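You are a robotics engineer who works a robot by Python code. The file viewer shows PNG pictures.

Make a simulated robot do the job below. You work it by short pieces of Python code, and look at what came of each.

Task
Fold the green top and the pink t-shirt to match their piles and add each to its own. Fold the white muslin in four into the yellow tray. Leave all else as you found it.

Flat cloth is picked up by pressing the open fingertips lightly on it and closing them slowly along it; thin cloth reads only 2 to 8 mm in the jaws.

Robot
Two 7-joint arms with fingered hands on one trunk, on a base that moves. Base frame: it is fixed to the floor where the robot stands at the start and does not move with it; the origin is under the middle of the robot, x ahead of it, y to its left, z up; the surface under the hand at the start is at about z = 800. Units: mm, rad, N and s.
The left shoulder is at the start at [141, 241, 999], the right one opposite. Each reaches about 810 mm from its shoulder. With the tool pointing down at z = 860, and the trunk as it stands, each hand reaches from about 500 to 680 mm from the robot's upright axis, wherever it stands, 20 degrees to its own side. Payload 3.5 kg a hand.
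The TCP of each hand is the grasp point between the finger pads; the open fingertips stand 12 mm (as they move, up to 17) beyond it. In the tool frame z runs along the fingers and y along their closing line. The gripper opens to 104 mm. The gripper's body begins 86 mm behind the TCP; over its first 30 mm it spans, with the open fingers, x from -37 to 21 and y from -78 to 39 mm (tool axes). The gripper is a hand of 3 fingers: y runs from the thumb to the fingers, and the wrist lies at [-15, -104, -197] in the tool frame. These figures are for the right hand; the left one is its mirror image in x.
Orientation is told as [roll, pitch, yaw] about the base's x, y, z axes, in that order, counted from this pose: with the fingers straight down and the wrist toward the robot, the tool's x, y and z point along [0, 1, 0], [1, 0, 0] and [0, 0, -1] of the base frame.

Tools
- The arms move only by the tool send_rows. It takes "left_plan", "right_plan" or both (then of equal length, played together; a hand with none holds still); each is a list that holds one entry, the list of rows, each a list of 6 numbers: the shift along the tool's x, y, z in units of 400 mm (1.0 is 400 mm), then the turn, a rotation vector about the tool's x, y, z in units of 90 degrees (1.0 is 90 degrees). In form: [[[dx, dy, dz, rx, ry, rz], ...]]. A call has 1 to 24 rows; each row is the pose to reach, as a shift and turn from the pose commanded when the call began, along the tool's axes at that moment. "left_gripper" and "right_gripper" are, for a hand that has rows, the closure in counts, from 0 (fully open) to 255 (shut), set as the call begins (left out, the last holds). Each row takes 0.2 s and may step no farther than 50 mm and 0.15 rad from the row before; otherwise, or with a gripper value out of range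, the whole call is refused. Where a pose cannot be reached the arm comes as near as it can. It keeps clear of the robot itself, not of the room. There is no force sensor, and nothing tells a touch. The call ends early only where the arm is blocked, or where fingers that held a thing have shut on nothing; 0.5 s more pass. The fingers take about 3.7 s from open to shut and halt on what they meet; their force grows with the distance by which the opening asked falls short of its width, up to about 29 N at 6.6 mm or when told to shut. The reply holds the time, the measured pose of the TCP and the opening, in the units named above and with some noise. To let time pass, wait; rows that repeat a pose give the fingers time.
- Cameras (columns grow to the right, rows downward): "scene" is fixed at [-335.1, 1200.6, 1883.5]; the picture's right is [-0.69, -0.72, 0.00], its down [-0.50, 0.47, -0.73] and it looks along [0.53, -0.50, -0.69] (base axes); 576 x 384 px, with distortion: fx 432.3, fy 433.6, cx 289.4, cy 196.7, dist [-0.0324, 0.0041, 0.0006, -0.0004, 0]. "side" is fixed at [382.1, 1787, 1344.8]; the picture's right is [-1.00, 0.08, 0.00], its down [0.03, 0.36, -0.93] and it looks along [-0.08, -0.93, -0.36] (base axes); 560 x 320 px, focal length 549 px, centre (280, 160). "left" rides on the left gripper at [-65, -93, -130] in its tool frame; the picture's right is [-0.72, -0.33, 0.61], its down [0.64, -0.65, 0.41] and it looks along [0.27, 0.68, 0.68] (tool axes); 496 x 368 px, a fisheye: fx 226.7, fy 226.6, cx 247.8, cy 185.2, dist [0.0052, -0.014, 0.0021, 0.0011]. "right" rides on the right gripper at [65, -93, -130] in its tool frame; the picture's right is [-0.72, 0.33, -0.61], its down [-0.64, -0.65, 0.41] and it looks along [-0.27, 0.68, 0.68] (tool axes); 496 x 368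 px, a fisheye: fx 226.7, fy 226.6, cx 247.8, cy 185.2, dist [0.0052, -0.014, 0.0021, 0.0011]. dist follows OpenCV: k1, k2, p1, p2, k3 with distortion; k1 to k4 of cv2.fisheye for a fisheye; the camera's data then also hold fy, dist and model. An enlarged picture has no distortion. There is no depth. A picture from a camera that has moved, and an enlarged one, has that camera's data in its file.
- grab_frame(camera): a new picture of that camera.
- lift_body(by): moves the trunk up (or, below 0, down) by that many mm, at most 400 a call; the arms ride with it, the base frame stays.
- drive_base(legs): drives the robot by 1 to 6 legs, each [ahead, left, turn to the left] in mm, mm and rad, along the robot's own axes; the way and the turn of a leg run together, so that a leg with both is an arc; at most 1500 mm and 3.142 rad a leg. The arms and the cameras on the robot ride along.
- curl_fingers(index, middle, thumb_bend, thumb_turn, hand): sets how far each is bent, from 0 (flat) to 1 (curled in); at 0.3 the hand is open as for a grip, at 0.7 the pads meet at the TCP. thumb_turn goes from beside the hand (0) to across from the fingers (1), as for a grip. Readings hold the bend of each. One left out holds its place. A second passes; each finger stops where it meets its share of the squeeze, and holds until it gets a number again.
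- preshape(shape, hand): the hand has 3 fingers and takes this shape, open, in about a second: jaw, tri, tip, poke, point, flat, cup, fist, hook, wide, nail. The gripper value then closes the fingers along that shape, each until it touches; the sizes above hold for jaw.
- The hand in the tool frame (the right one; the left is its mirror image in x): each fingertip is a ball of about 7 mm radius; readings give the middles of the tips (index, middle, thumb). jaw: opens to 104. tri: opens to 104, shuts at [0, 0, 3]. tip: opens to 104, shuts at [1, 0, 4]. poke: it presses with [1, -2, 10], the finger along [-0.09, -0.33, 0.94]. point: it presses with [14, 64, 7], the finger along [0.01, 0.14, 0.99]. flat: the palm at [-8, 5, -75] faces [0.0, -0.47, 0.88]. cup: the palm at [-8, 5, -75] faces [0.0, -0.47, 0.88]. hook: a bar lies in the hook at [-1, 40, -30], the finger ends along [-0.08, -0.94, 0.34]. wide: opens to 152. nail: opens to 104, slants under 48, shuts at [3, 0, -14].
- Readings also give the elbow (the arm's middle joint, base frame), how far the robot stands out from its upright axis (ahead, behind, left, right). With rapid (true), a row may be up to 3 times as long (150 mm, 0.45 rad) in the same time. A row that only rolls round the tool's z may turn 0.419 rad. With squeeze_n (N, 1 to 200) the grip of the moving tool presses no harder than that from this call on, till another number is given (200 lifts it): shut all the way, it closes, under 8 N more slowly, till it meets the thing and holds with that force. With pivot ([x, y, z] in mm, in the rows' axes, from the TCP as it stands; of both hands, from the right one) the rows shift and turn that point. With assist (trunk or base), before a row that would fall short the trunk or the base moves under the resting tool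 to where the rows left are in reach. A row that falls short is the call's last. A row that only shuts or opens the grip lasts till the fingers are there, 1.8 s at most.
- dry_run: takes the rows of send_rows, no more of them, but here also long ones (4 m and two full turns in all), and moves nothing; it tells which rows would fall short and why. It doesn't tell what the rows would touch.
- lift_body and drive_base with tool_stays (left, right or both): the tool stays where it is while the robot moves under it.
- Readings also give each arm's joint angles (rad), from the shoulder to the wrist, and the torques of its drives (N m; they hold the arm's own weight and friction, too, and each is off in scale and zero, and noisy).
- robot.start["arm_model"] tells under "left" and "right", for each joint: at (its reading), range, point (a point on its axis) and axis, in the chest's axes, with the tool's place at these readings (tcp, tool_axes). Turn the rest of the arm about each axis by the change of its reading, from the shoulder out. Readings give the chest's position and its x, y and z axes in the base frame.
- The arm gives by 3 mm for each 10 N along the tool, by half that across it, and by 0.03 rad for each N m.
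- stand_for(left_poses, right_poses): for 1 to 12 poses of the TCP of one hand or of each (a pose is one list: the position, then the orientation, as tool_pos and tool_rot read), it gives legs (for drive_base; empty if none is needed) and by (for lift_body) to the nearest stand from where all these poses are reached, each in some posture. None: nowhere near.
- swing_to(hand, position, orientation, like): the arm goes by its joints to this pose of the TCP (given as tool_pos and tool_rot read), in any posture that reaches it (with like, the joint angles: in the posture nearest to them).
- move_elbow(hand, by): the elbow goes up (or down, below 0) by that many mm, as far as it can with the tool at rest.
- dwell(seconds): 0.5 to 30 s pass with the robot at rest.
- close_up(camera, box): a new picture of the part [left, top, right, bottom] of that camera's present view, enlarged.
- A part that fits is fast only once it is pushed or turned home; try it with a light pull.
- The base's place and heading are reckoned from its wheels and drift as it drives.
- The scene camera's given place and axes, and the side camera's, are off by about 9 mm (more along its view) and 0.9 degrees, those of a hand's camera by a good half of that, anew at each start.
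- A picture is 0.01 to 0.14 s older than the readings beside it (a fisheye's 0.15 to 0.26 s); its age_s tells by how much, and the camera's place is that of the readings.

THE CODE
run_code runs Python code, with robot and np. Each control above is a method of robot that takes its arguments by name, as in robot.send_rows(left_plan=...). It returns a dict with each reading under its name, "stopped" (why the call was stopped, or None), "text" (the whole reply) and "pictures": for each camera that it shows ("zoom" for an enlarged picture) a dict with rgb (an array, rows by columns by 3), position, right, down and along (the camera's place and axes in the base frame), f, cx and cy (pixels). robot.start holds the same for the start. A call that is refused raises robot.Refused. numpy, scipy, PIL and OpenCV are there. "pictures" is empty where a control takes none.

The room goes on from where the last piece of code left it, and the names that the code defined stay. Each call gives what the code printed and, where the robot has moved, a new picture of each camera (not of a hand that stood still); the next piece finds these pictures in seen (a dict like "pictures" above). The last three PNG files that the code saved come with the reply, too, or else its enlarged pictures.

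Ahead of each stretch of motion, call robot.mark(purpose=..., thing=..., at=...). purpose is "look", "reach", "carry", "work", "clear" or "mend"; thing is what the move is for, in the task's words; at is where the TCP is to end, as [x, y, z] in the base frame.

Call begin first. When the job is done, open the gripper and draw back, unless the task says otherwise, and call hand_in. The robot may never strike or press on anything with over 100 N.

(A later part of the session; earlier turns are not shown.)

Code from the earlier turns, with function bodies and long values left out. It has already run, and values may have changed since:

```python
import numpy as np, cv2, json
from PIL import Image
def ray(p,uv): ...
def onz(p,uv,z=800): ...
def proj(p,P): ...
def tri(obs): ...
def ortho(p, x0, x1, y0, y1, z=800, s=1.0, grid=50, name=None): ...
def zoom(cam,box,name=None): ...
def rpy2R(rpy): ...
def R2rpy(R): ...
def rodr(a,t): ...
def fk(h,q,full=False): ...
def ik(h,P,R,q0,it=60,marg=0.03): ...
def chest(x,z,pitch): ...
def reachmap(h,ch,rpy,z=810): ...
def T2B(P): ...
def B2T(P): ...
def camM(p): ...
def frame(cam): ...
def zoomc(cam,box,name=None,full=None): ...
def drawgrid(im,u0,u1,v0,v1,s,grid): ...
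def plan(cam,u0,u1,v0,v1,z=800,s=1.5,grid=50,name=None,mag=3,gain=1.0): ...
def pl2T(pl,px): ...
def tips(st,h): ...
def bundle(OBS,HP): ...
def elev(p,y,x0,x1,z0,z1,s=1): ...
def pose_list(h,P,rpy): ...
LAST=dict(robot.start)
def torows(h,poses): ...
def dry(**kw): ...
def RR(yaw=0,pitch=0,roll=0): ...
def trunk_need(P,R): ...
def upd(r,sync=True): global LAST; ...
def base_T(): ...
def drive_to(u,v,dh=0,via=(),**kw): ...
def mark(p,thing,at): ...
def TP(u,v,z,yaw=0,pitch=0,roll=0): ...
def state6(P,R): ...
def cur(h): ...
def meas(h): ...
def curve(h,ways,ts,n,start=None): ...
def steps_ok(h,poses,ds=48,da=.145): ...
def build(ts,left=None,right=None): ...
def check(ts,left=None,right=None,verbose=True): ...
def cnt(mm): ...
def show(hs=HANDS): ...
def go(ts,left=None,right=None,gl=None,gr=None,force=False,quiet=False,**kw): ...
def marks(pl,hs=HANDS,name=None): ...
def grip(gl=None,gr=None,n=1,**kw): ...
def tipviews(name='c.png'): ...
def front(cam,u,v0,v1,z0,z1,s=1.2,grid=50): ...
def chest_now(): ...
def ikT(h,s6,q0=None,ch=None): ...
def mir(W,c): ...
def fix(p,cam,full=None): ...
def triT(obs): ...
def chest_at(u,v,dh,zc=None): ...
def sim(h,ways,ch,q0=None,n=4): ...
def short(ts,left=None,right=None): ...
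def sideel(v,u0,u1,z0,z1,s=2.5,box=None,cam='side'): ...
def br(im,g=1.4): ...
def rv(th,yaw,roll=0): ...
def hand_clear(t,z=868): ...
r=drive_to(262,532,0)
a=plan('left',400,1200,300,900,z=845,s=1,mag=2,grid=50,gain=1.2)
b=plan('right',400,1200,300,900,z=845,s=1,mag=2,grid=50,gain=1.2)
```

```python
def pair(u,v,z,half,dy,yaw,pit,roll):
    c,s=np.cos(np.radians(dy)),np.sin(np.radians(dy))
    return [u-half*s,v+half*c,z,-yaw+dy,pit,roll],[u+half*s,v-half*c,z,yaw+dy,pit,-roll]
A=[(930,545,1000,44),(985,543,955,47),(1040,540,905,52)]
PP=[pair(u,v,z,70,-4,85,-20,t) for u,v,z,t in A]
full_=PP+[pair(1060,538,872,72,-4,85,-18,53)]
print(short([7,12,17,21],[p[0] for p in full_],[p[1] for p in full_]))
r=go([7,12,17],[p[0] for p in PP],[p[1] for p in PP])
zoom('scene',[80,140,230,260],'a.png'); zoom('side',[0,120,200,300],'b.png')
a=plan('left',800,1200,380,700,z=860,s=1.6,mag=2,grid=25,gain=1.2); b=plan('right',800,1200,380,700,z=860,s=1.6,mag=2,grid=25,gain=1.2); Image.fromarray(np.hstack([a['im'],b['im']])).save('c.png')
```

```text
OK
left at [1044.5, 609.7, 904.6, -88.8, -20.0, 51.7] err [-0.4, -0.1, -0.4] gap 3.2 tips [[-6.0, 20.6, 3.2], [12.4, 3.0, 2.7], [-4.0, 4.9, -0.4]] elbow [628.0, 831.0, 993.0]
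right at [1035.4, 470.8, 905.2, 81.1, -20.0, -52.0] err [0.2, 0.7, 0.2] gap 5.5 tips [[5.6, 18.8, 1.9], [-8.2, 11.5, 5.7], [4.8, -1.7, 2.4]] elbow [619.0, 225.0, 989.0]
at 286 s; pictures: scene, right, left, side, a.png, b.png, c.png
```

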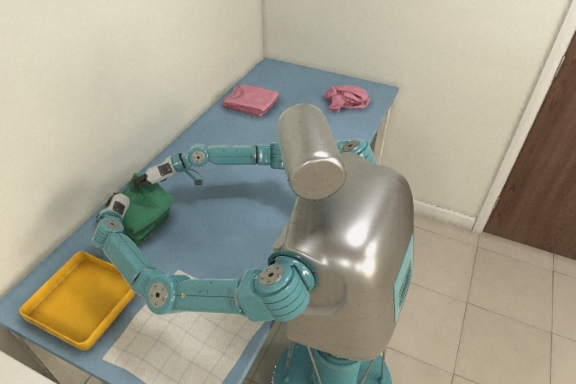

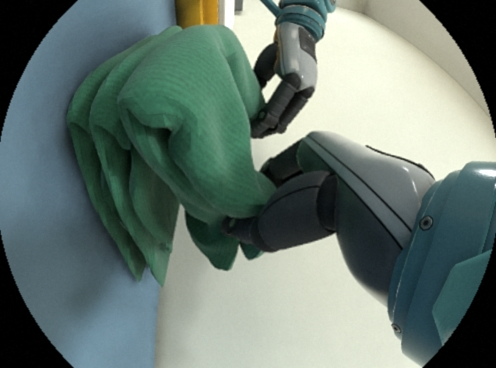

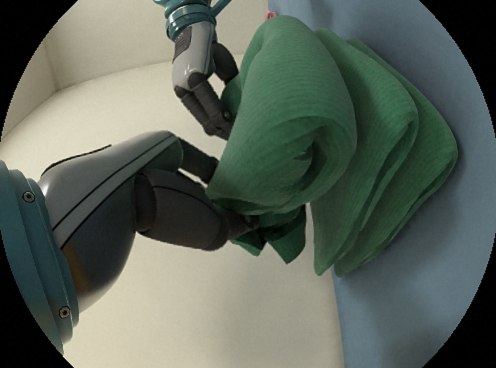

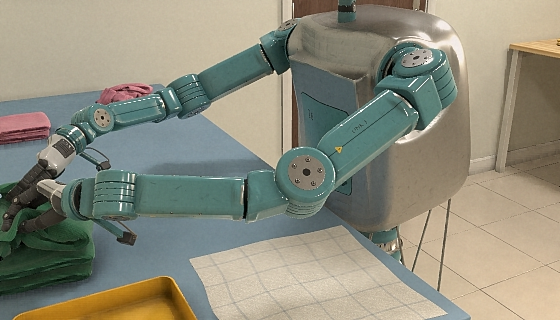

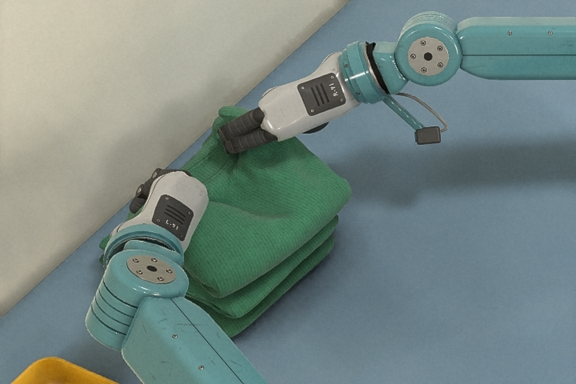

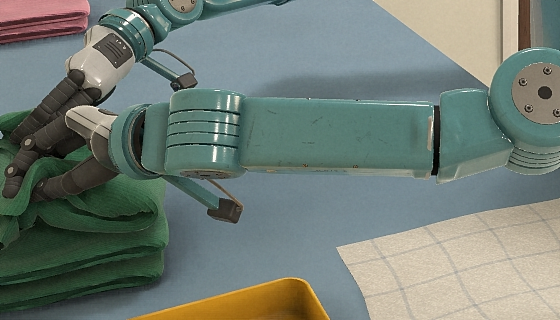

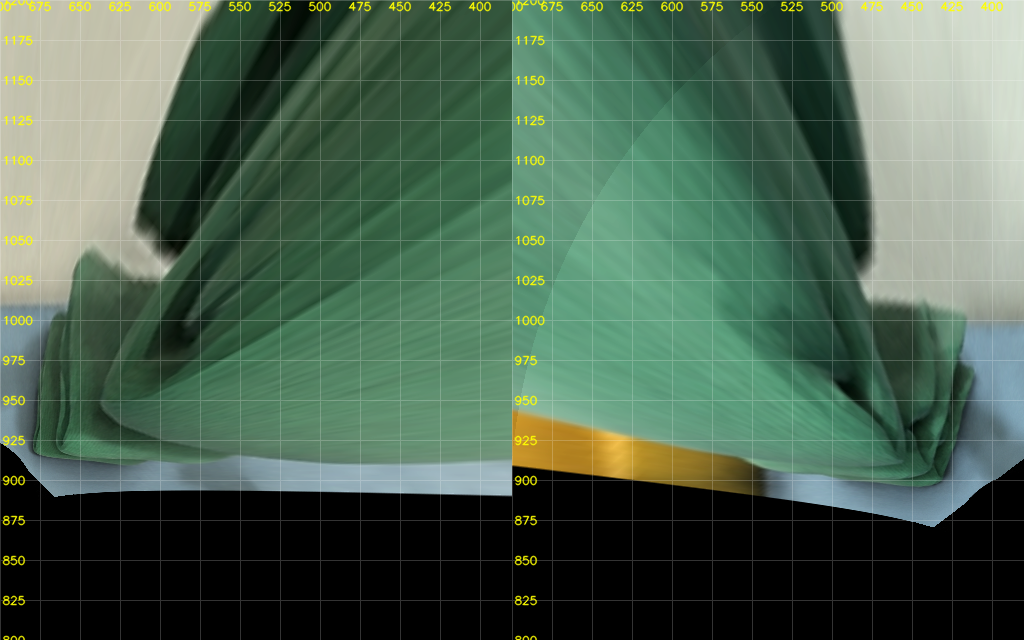

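```python
PP=[pair(1052,539,882,73,-4,85,-20,52),pair(1054,539,868,75,-4,85,-20,47)]
r=go([4,8],[p[0] for p in PP],[p[1] for p in PP])
zoom('scene',[80,150,200,250],'a.png')
a=zoom('left',[190,0,490,300])['rgb']; b=zoom('right',[6,0,306,300])['rgb']; Image.fromarray(br(np.hstack([np.rot90(a,-1),np.rot90(b,1)]),1.4)).save('b.png')
```

```text
left at [1057.0, 613.0, 871.9, -88.8, -20.0, 47.9] err [-2.3, -0.8, 3.9] gap 3.9 tips [[-6.9, 21.2, 3.2], [7.1, 4.3, 4.0], [-9.4, 5.7, 0.1]] elbow [648.0, 768.0, 1041.0]
right at [1048.8, 465.6, 870.6, 81.0, -20.4, -47.2] err [0.0, 1.4, 2.6] gap 5.5 tips [[5.6, 18.8, 1.9], [-8.2, 11.5, 5.7], [4.8, -1.7, 2.4]] elbow [626.0, 261.0, 989.0]
at 291 s; pictures: scene, right, left, side, a.png, b.png
```

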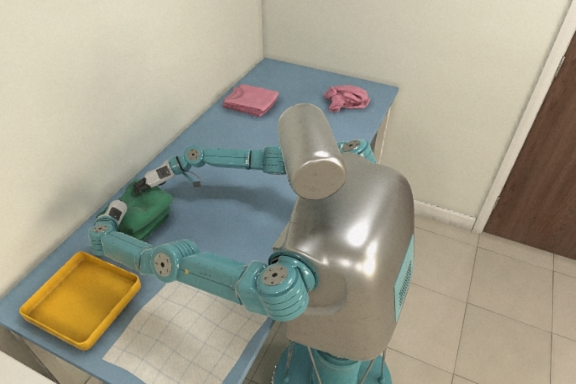

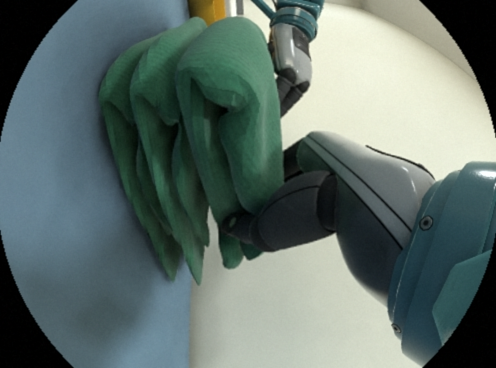

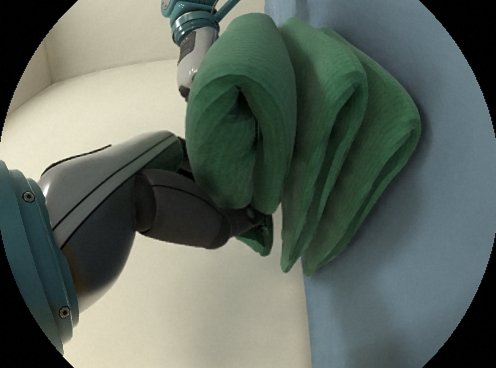

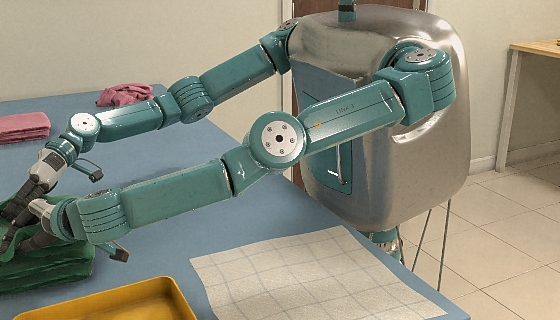

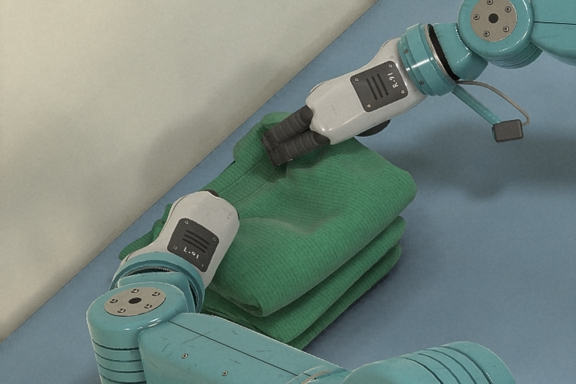

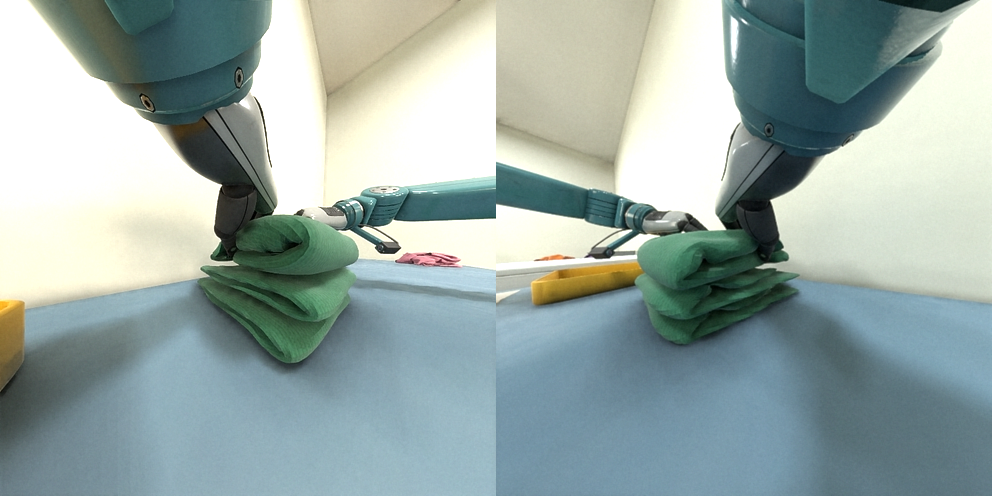

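```python
mark('clear','green top',[900,540,990])
PP=[pair(1053,539,876,88,-4,85,-20,47),pair(1052,539,882,96,-4,85,-20,47),pair(1045,539,935,104,-4,85,-14,47),pair(900,540,985,150,0,50,-10,15)]
r=go([5,9,14,24],[p[0] for p in PP],[p[1] for p in PP],gl=50,gr=50)
zoom('scene',[80,150,200,250],'a.png'); zoom('side',[0,170,140,300],'c.png')
a=plan('left',860,1180,400,700,z=880,s=2,mag=3,grid=25,gain=1.2); b=plan('right',860,1180,400,700,z=880,s=2,mag=3,grid=25,gain=1.2); Image.fromarray(np.hstack([a['im'],b['im']])).save('b.png')
```

```text
left at [896.0, 689.1, 984.8, -49.7, -10.4, 15.8] err [-4.0, -0.9, -0.2] gap 51.1 tips [[-5.9, 32.2, 3.7], [11.5, 31.9, 3.8], [-0.9, -32.4, 2.3]] elbow [594.0, 960.0, 1065.0]
right at [900.2, 389.9, 985.1, 49.8, -10.0, -15.0] err [0.2, -0.1, 0.1] gap 50.6 tips [[5.7, 31.9, 4.1], [-11.1, 32.3, 4.5], [0.1, -33.2, 2.3]] elbow [595.0, 124.0, 1067.0]
at 297 s; pictures: scene, right, left, side, a.png, c.png, b.png
```

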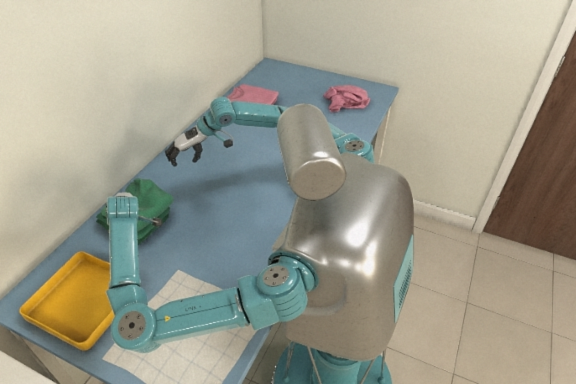

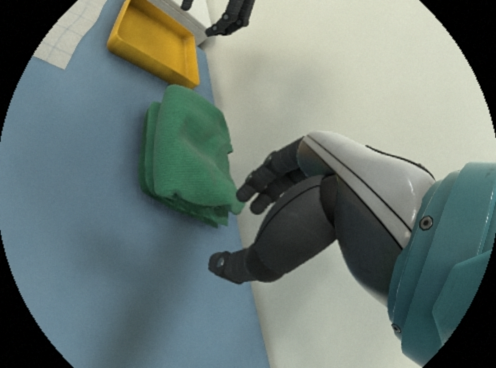

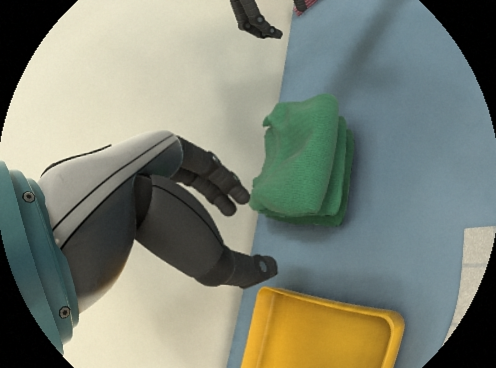

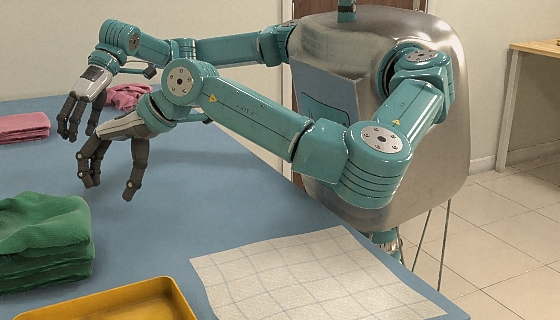

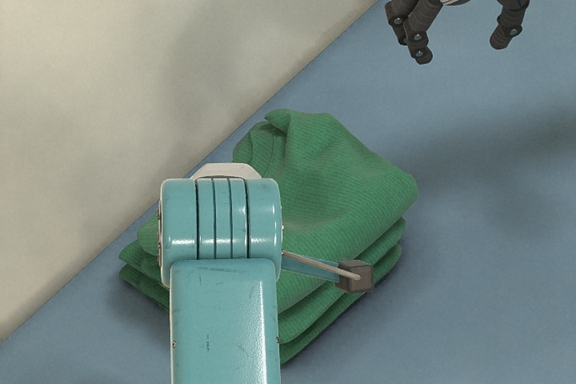

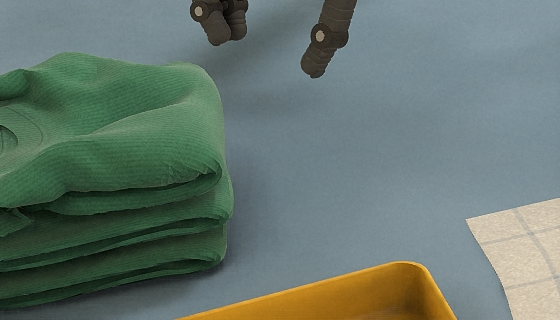

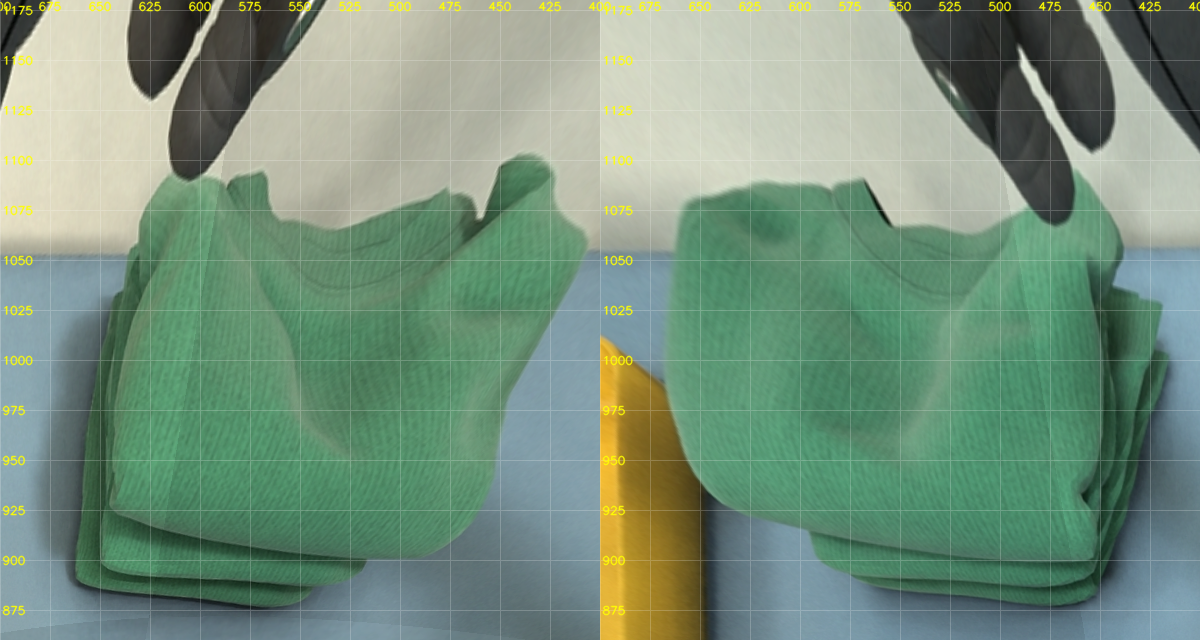

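```python
mark('work','green top',[990,540,820])
r=upd(robot.preshape(shape='flat',hand='left')); r=upd(robot.preshape(shape='flat',hand='right')); show()
zoom('side',[30,10,230,210],'a.png')
def local_pts(h,s6,pts):
    P,R=TP(*s6); pts=np.array(pts,float)
    return np.round(B2T(P+pts@R.T),1)
print(local_pts('right',[990,470,810,18,-28,0],LAST['right_fingertips']+[[-8,5,-75],[65,-93,-130],[-15,-104,-197],[0,-78,-86],[0,-52,-129]]))
```

```text
left at [896.2, 689.0, 984.9, -49.8, -10.4, 15.9] err [0.0, 0.0, 0.0] gap 0.0 tips [[-11.6, 96.3, -25.8], [10.5, 106.3, -20.0], [-43.0, 55.3, -47.2]] elbow [595.0, 960.0, 1065.0]
right at [900.1, 389.9, 985.2, 49.9, -10.0, -15.0] err [0.0, 0.0, 0.0] gap 95.9 tips [[11.3, 94.2, -21.6], [-10.8, 103.2, -16.8], [47.1, 54.0, -47.0]] elbow [595.0, 124.0, 1067.0]
[[1056.   503.3  873.3]
 [1072.5  485.4  873.3]
 [ 999.8  522.7  876.9]
 [ 963.2  452.9  878.6]
 [ 833.8  487.6  881.1]
 [ 819.3  398.8  935.1]
 [ 886.1  436.2  849.3]
 [ 888.7  437.1  899.5]]
at 299 s; pictures: scene, right, left, side, a.png
```

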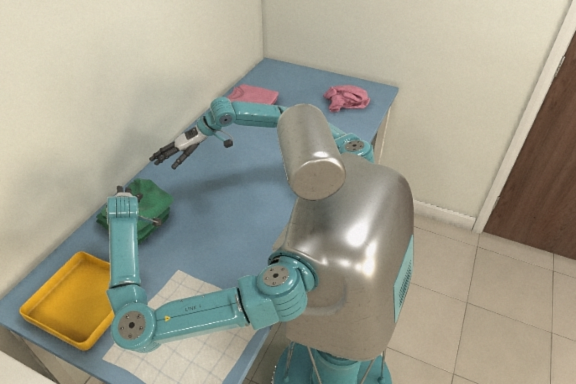

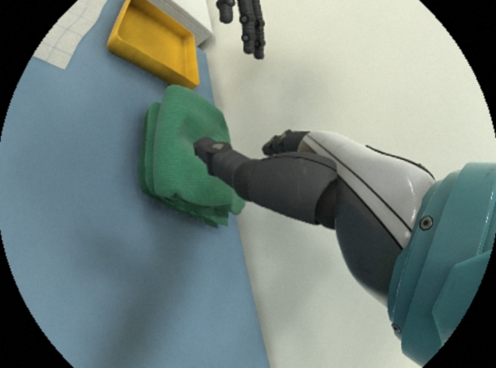

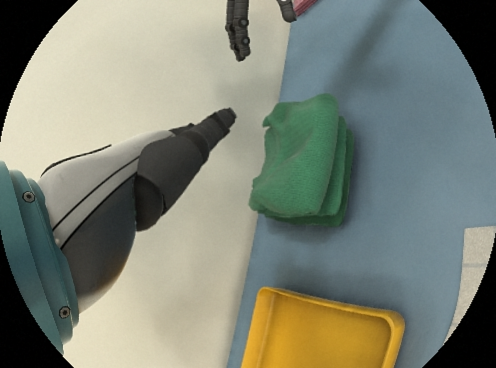

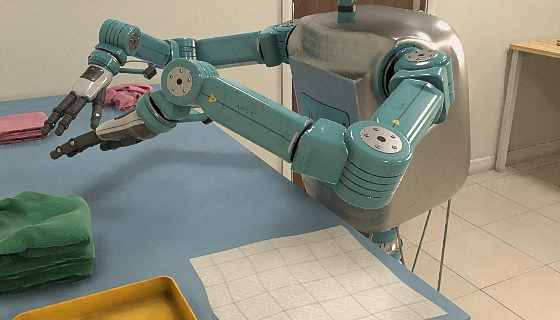

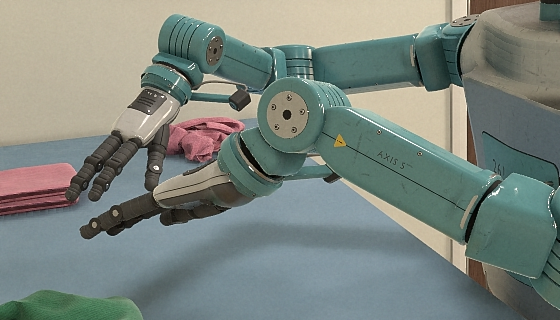

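```python
PP=[pair(995,541,880,76,-3,14,-33,0),pair(1003,541,845,74,-3,14,-33,0),pair(1003,541,809,74,-3,14,-33,0)]
print(short([12,15,21],[p[0] for p in PP],[p[1] for p in PP]))
r=go([12,15,21],[p[0] for p in PP],[p[1] for p in PP])
zoom('side',[0,130,170,300],'a.png')
```

```text
OK
left at [1005.9, 613.5, 812.3, -16.6, -32.8, -0.8] err [-0.9, -1.4, 3.3] gap 0.0 tips [[-11.6, 96.3, -25.8], [10.5, 106.3, -20.0], [-40.2, 57.5, -47.4]] elbow [591.0, 839.0, 935.0]
right at [998.6, 467.9, 810.9, 10.8, -33.1, 0.4] err [-0.5, 0.8, 1.9] gap 95.9 tips [[11.1, 96.0, -23.2], [-10.1, 106.6, -20.4], [40.0, 57.3, -46.9]] elbow [588.0, 246.0, 931.0]
at 304 s; pictures: scene, right, left, side, a.png
```

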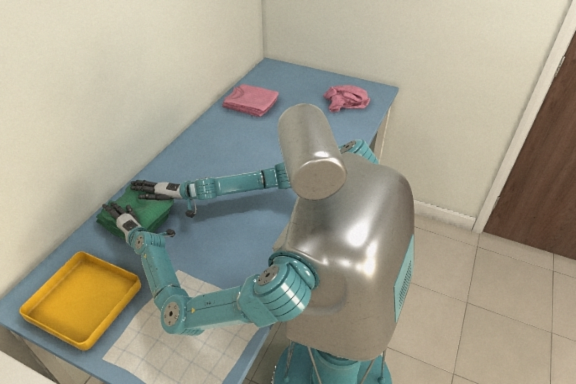

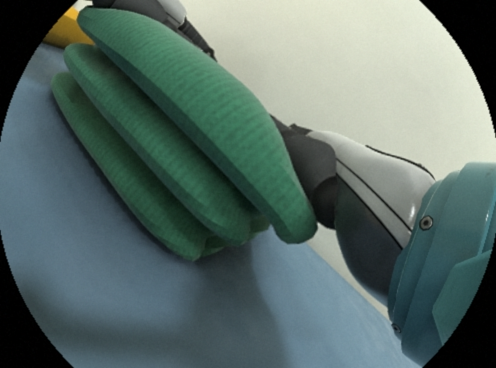

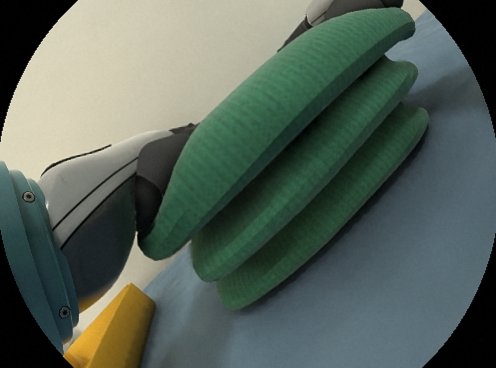

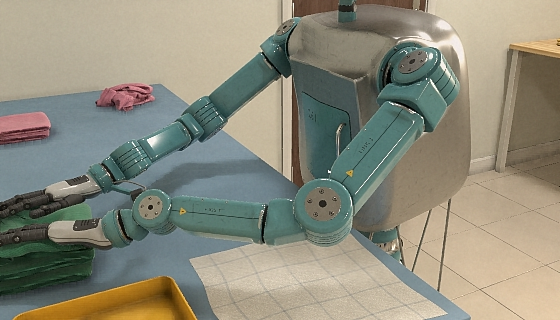

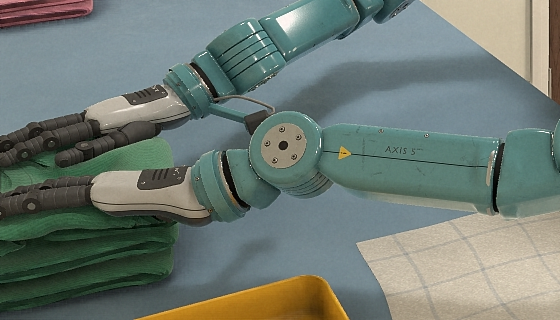

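```python
mark('clear','green top',[800,540,1000])
PP=[pair(1003,541,865,74,-3,14,-33,0),pair(950,541,930,100,0,14,-25,0),pair(800,541,990,170,0,20,0,0)]
r=go([5,10,18],[p[0] for p in PP],[p[1] for p in PP])
r=upd(robot.preshape(shape='jaw',hand='left')); r=upd(robot.preshape(shape='jaw',hand='right'))
zoom('side',[0,170,140,300],'c.png')
a=plan('left',860,1180,400,700,z=875,s=2,mag=3,grid=25,gain=1.2); b=plan('right',860,1180,400,700,z=875,s=2,mag=3,grid=25,gain=1.2); Image.fromarray(np.hstack([a['im'],b['im']])).save('b.png')
zoom('scene',[312,75,384,123],'a.png')
```

```text
left at [799.8, 710.8, 990.0, -19.9, 0.0, 0.0] err [-0.2, -0.2, 0.0] gap 0.0 tips [[-11.6, 96.3, -25.8], [10.5, 106.3, -20.0], [-40.2, 57.5, -47.4]] elbow [583.0, 967.0, 1044.0]
right at [799.7, 371.0, 990.3, 20.1, -0.1, -0.1] err [-0.3, -0.0, 0.3] gap 95.9 tips [[11.1, 96.0, -23.2], [-10.1, 106.6, -20.4], [41.3, 56.9, -47.0]] elbow [582.0, 112.0, 1049.0]
at 310 s; pictures: scene, right, left, side, c.png, b.png, a.png
```

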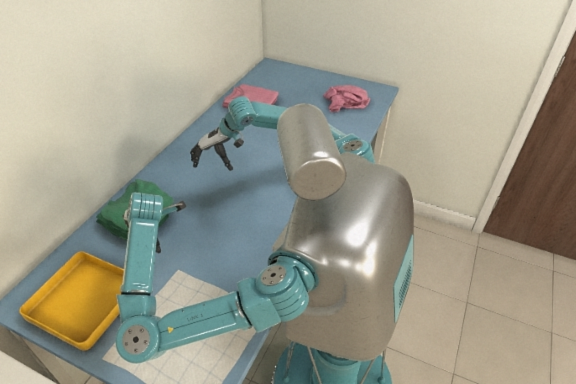

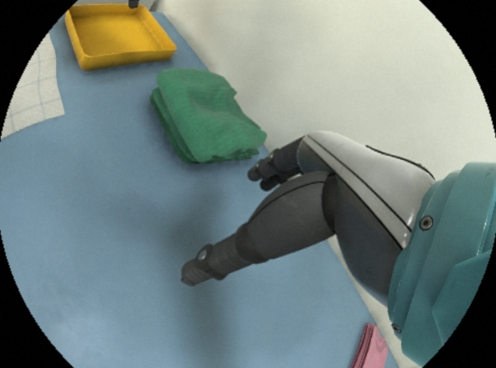

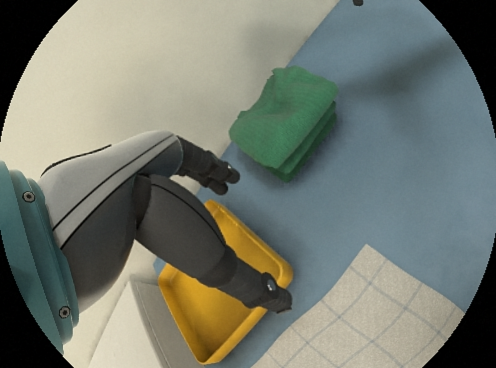

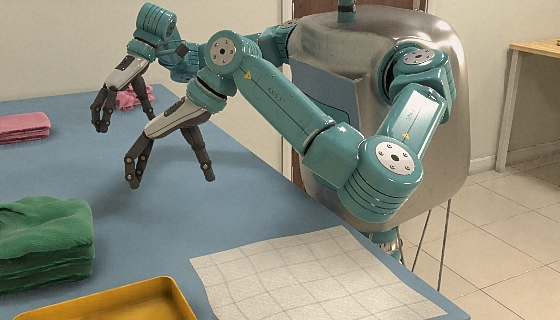

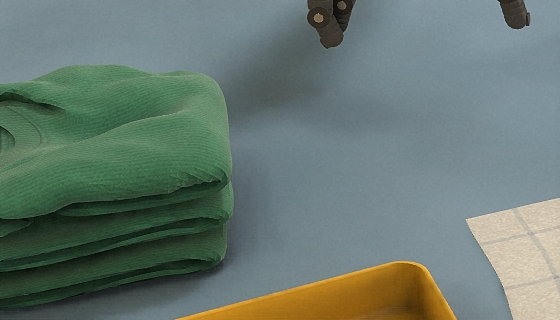

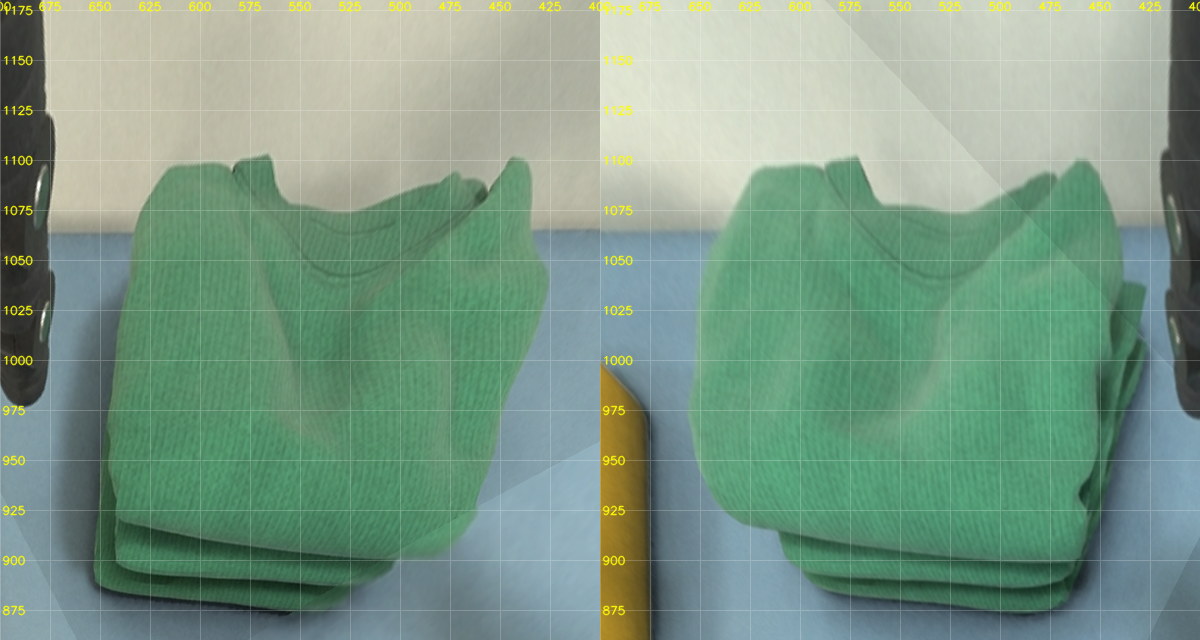

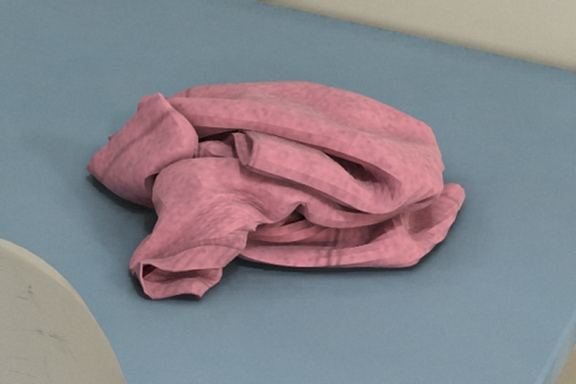

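```python
mark('reach','pink t-shirt',[670,-400,830])
r=upd(robot.lift_body(by=70)); print(r['stopped'],r['chest position'],r['stands out'])
r=drive_to(200,-150,0); show(); print(LAST['stands out'])
zoom('side',[85,70,169,118],'a.png')
a=plan('left',420,900,-760,-280,z=825,s=1.4,mag=4,grid=50,gain=1.2); b=plan('right',420,900,-760,-280,z=825,s=1.4,mag=4,grid=50,gain=1.2); Image.fromarray(np.hstack([a['im'],b['im']])).save('b.png')
```

```text
None [89.3, 617.7, 1188.0] [620.0, 240.0, 480.0, 480.0]
base [ 204.7 -144.7    0.9] stopped None
left at [740.5, 32.3, 1060.3, -19.1, 0.0, -0.2] err [0.0, 0.0, 0.0] gap 98.7 tips [[-6.1, 59.5, 2.9], [10.1, 58.7, 3.9], [-0.4, -59.0, 2.3]] elbow [508.0, 260.0, 1091.0]
right at [745.3, -307.5, 1059.9, 20.9, -0.1, -0.1] err [0.0, 0.0, 0.0] gap 101.2 tips [[6.3, 58.8, 3.3], [-10.8, 58.9, 4.2], [-0.1, -59.4, 1.6]] elbow [518.0, -542.0, 1093.0]
[620.0, 240.0, 480.0, 480.0]
at 316 s; pictures: scene, right, left, side, a.png, b.png
```

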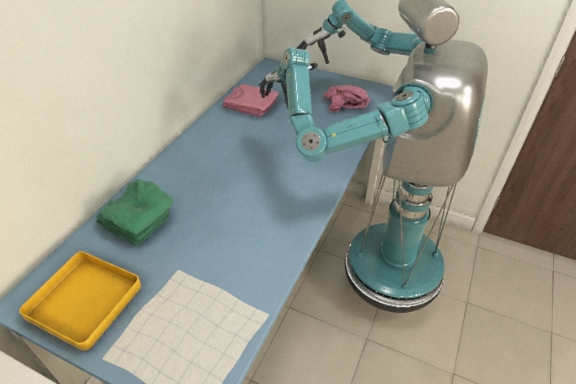

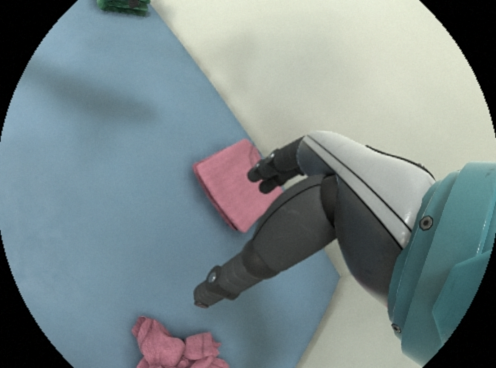

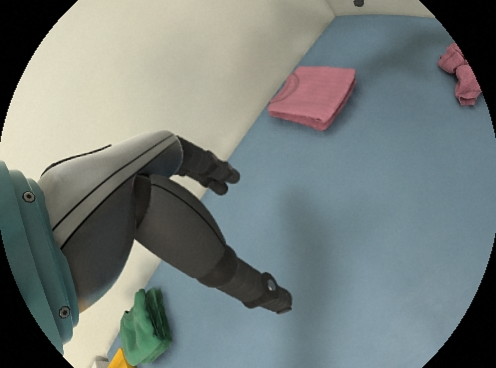

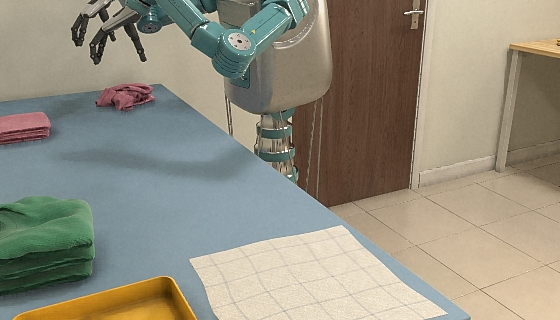

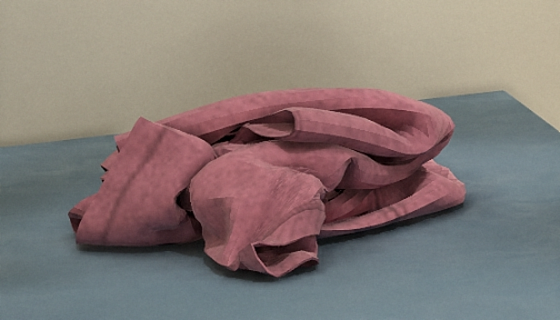

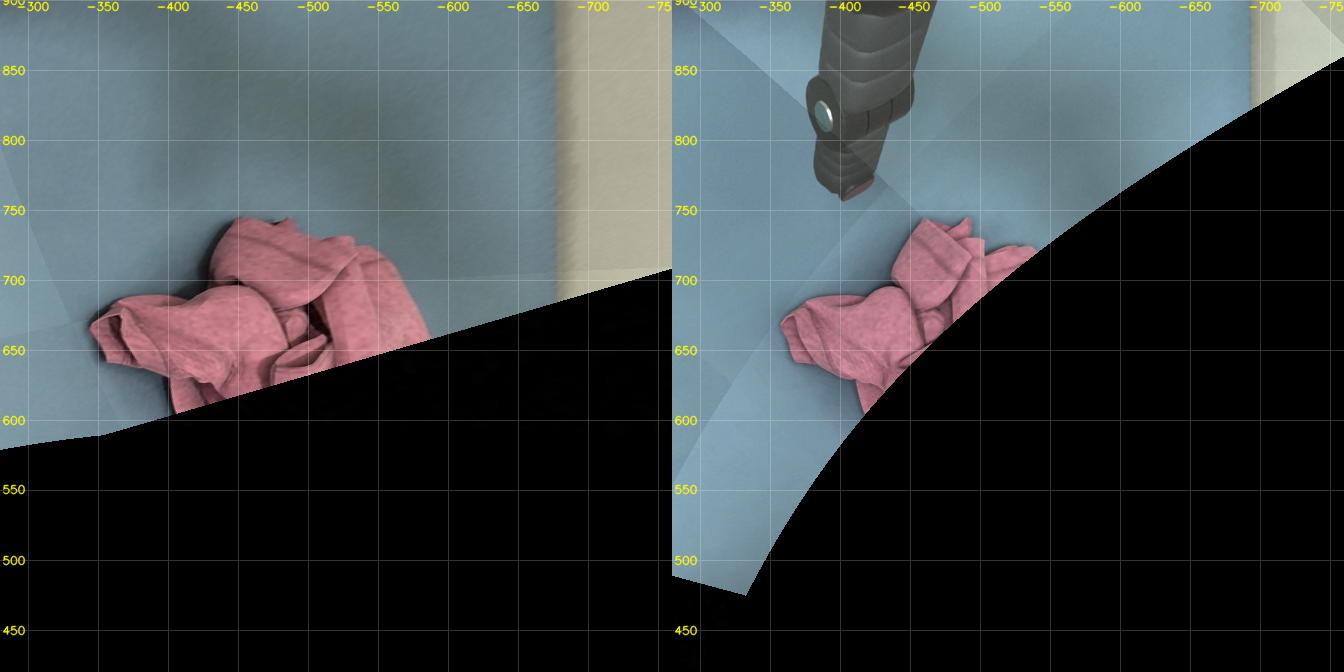

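```python
mark('reach','pink t-shirt',[665,-385,825])
r=go([14],[[640,-235,915,-70,0,0]],[[680,-490,1010,0,0,0]],gl=45,gr=45)
print(LAST['stands out'])
a=plan('left',480,820,-680,-320,z=825,s=2,mag=4,grid=50,gain=1.3); b=plan('right',480,820,-680,-320,z=825,s=2,mag=4,grid=50,gain=1.3); Image.fromarray(np.hstack([a['im'],b['im']])).save('b.png')
```

```text
left at [640.2, -235.0, 915.2, -69.9, 0.1, 0.1] err [0.2, 0.0, 0.2] gap 43.7 tips [[-6.4, 30.3, 4.0], [11.2, 28.7, 3.7], [0.3, -30.5, 2.3]] elbow [523.0, 114.0, 1019.0]
right at [680.3, -489.8, 1010.2, 0.1, -0.2, 0.0] err [0.3, 0.2, 0.2] gap 42.6 tips [[6.2, 28.7, 3.6], [-10.2, 28.6, 3.6], [0.3, -30.1, 2.1]] elbow [367.0, -664.0, 1110.0]
[540.0, 240.0, 320.0, 600.0]
at 319 s; pictures: scene, right, left, side, b.png
```

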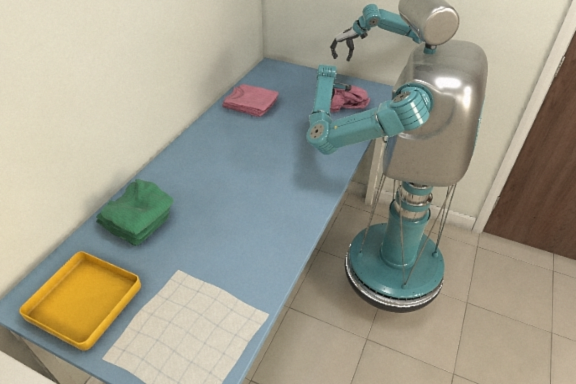

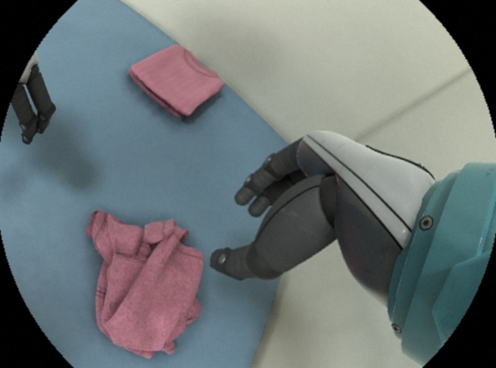

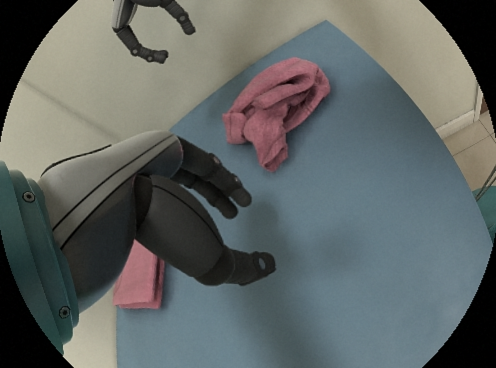

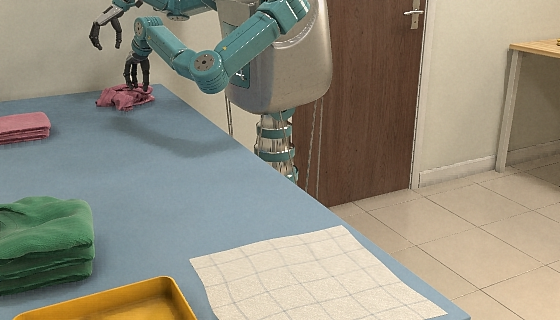

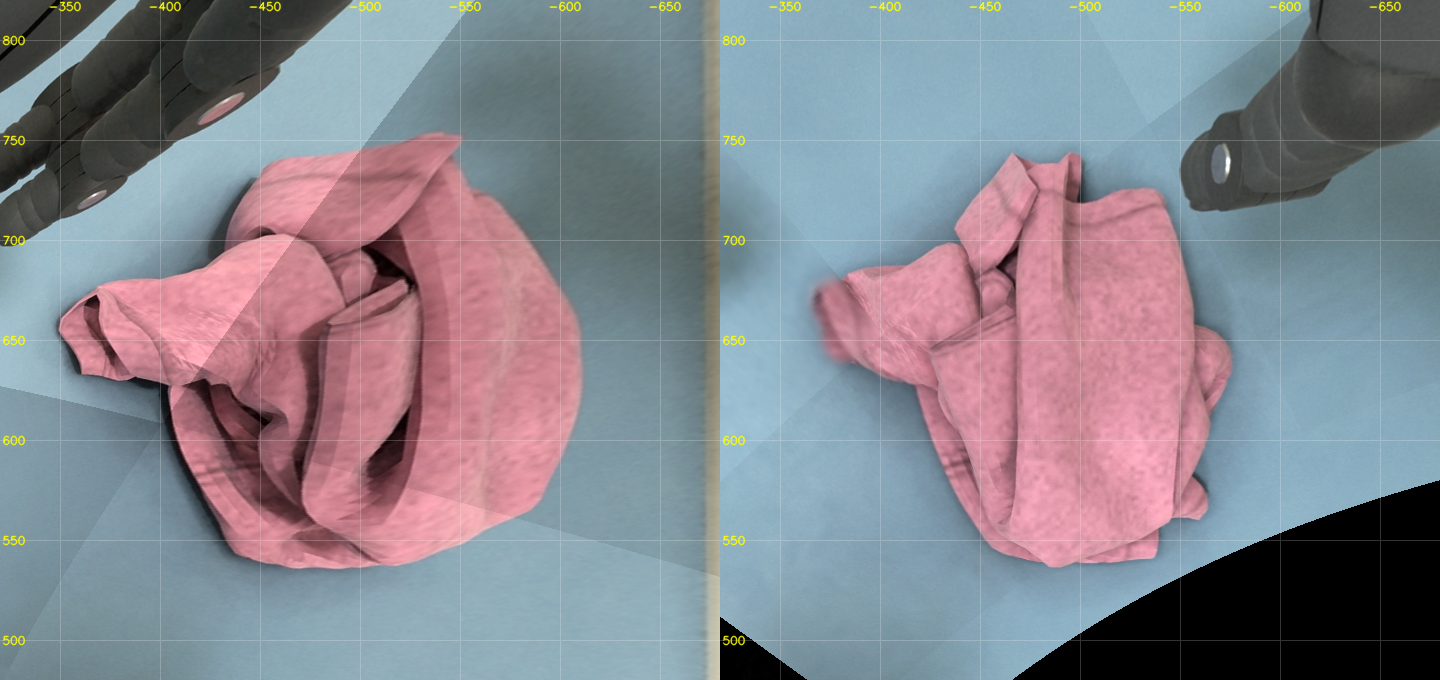

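```python
sc=fix(frame('scene'),'scene')
print('wall foot',np.round(B2T(onz(sc,[(470,228),(385,207)],0))))
print(LAST['right_joint torques'])
zl=zoomc('left',[215,50,340,175]); zr=zoomc('right',[75,200,215,340])
Image.fromarray(br(np.hstack([zl['rgb'],zr['rgb']]),1.25)).save('a.png')
zl2=zoomc('left',[235,95,305,175]); zr2=zoomc('right',[80,205,160,285])
I=np.zeros((496,992,3),np.uint8); I[:zl2['rgb'].shape[0],:zl2['rgb'].shape[1]]=zl2['rgb']; I[:,496:]=zr2['rgb']
Image.fromarray(cv2.resize(br(I,1.25),None,fx=1.4,fy=1.4,interpolation=cv2.INTER_CUBIC)).save('b.png')
zoom('scene',[350,150,494,246],'c.png')
```

```text
wall foot [[-125. -754.    0.]
 [ 380. -707.    0.]]
[8.43, 8.28, 4.71, 0.34, -0.42, 0.51, -0.03]
at 319 s; pictures: a.png, b.png, c.png
```

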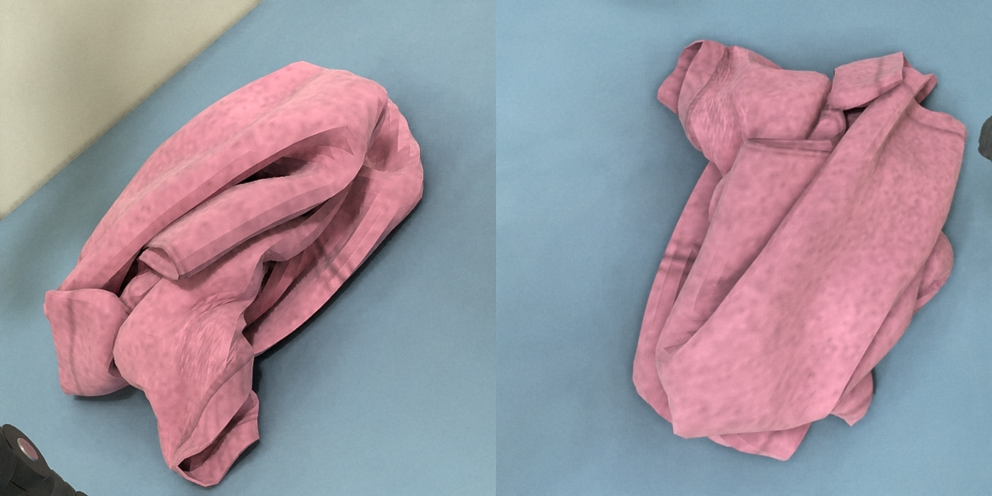

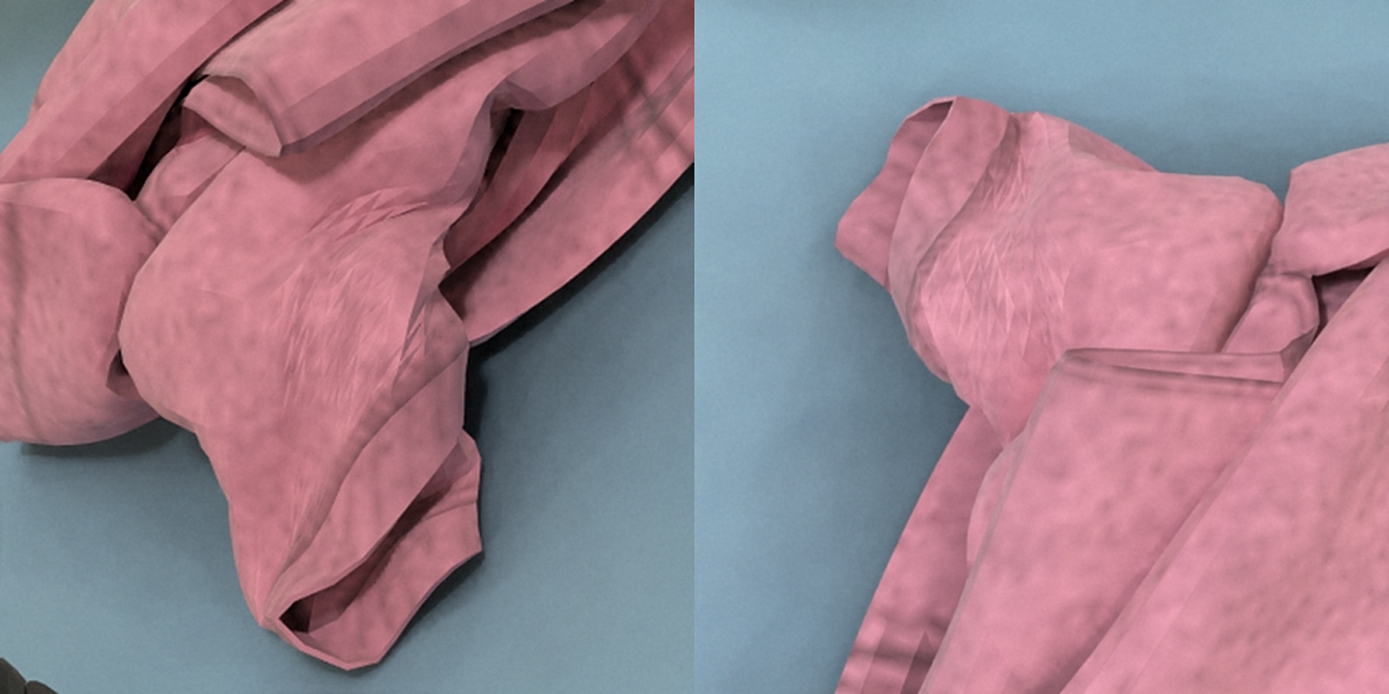

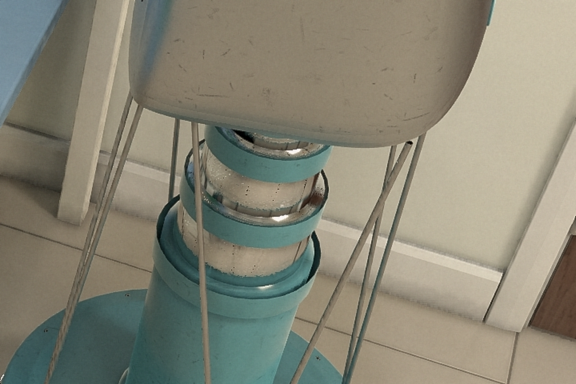

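```python
triT([(zl2,(268/1.4,625/1.4)),(zr2,((950-694)/1.4,98/1.4))])
triT([(zl2,(480/1.4,553/1.4)),(zr2,((838-694)/1.4,243/1.4))])
mark('reach','pink t-shirt',[657,-385,818])
r=go([9,15],[[680,-140,950,-60,0,0],[690,-110,960,-60,0,0]],[[660,-392,900,0,0,0],[657,-386,850,0,0,0]],gr=52)
print(LAST['stands out'])
a=plan('right',560,760,-480,-300,z=818,s=3,mag=3,grid=20,gain=1.3); marks(a,['right'],'b.png')
```

```text
[ 676.  -369.4  823.3] [[-0.0, 0.1], [0.0, -0.0]]
[ 641.8 -374.8  808.5] [[-6.7, 3.7], [-4.1, 5.7]]
left at [690.2, -109.8, 959.9, -60.0, -0.2, 0.0] err [0.2, 0.2, -0.1] gap 43.7 tips [[-6.4, 30.3, 4.0], [11.2, 28.7, 3.7], [0.3, -30.5, 2.3]] elbow [513.0, 203.0, 1038.0]
right at [657.3, -386.0, 849.8, 0.1, -0.2, 0.0] err [0.3, 0.0, -0.2] gap 50.1 tips [[6.1, 32.9, 3.8], [-10.5, 33.0, 3.7], [-0.7, -34.4, 2.8]] elbow [375.0, -615.0, 1015.0]
[540.0, 240.0, 420.0, 550.0]
at 322 s; pictures: scene, right, left, side, b.png
```

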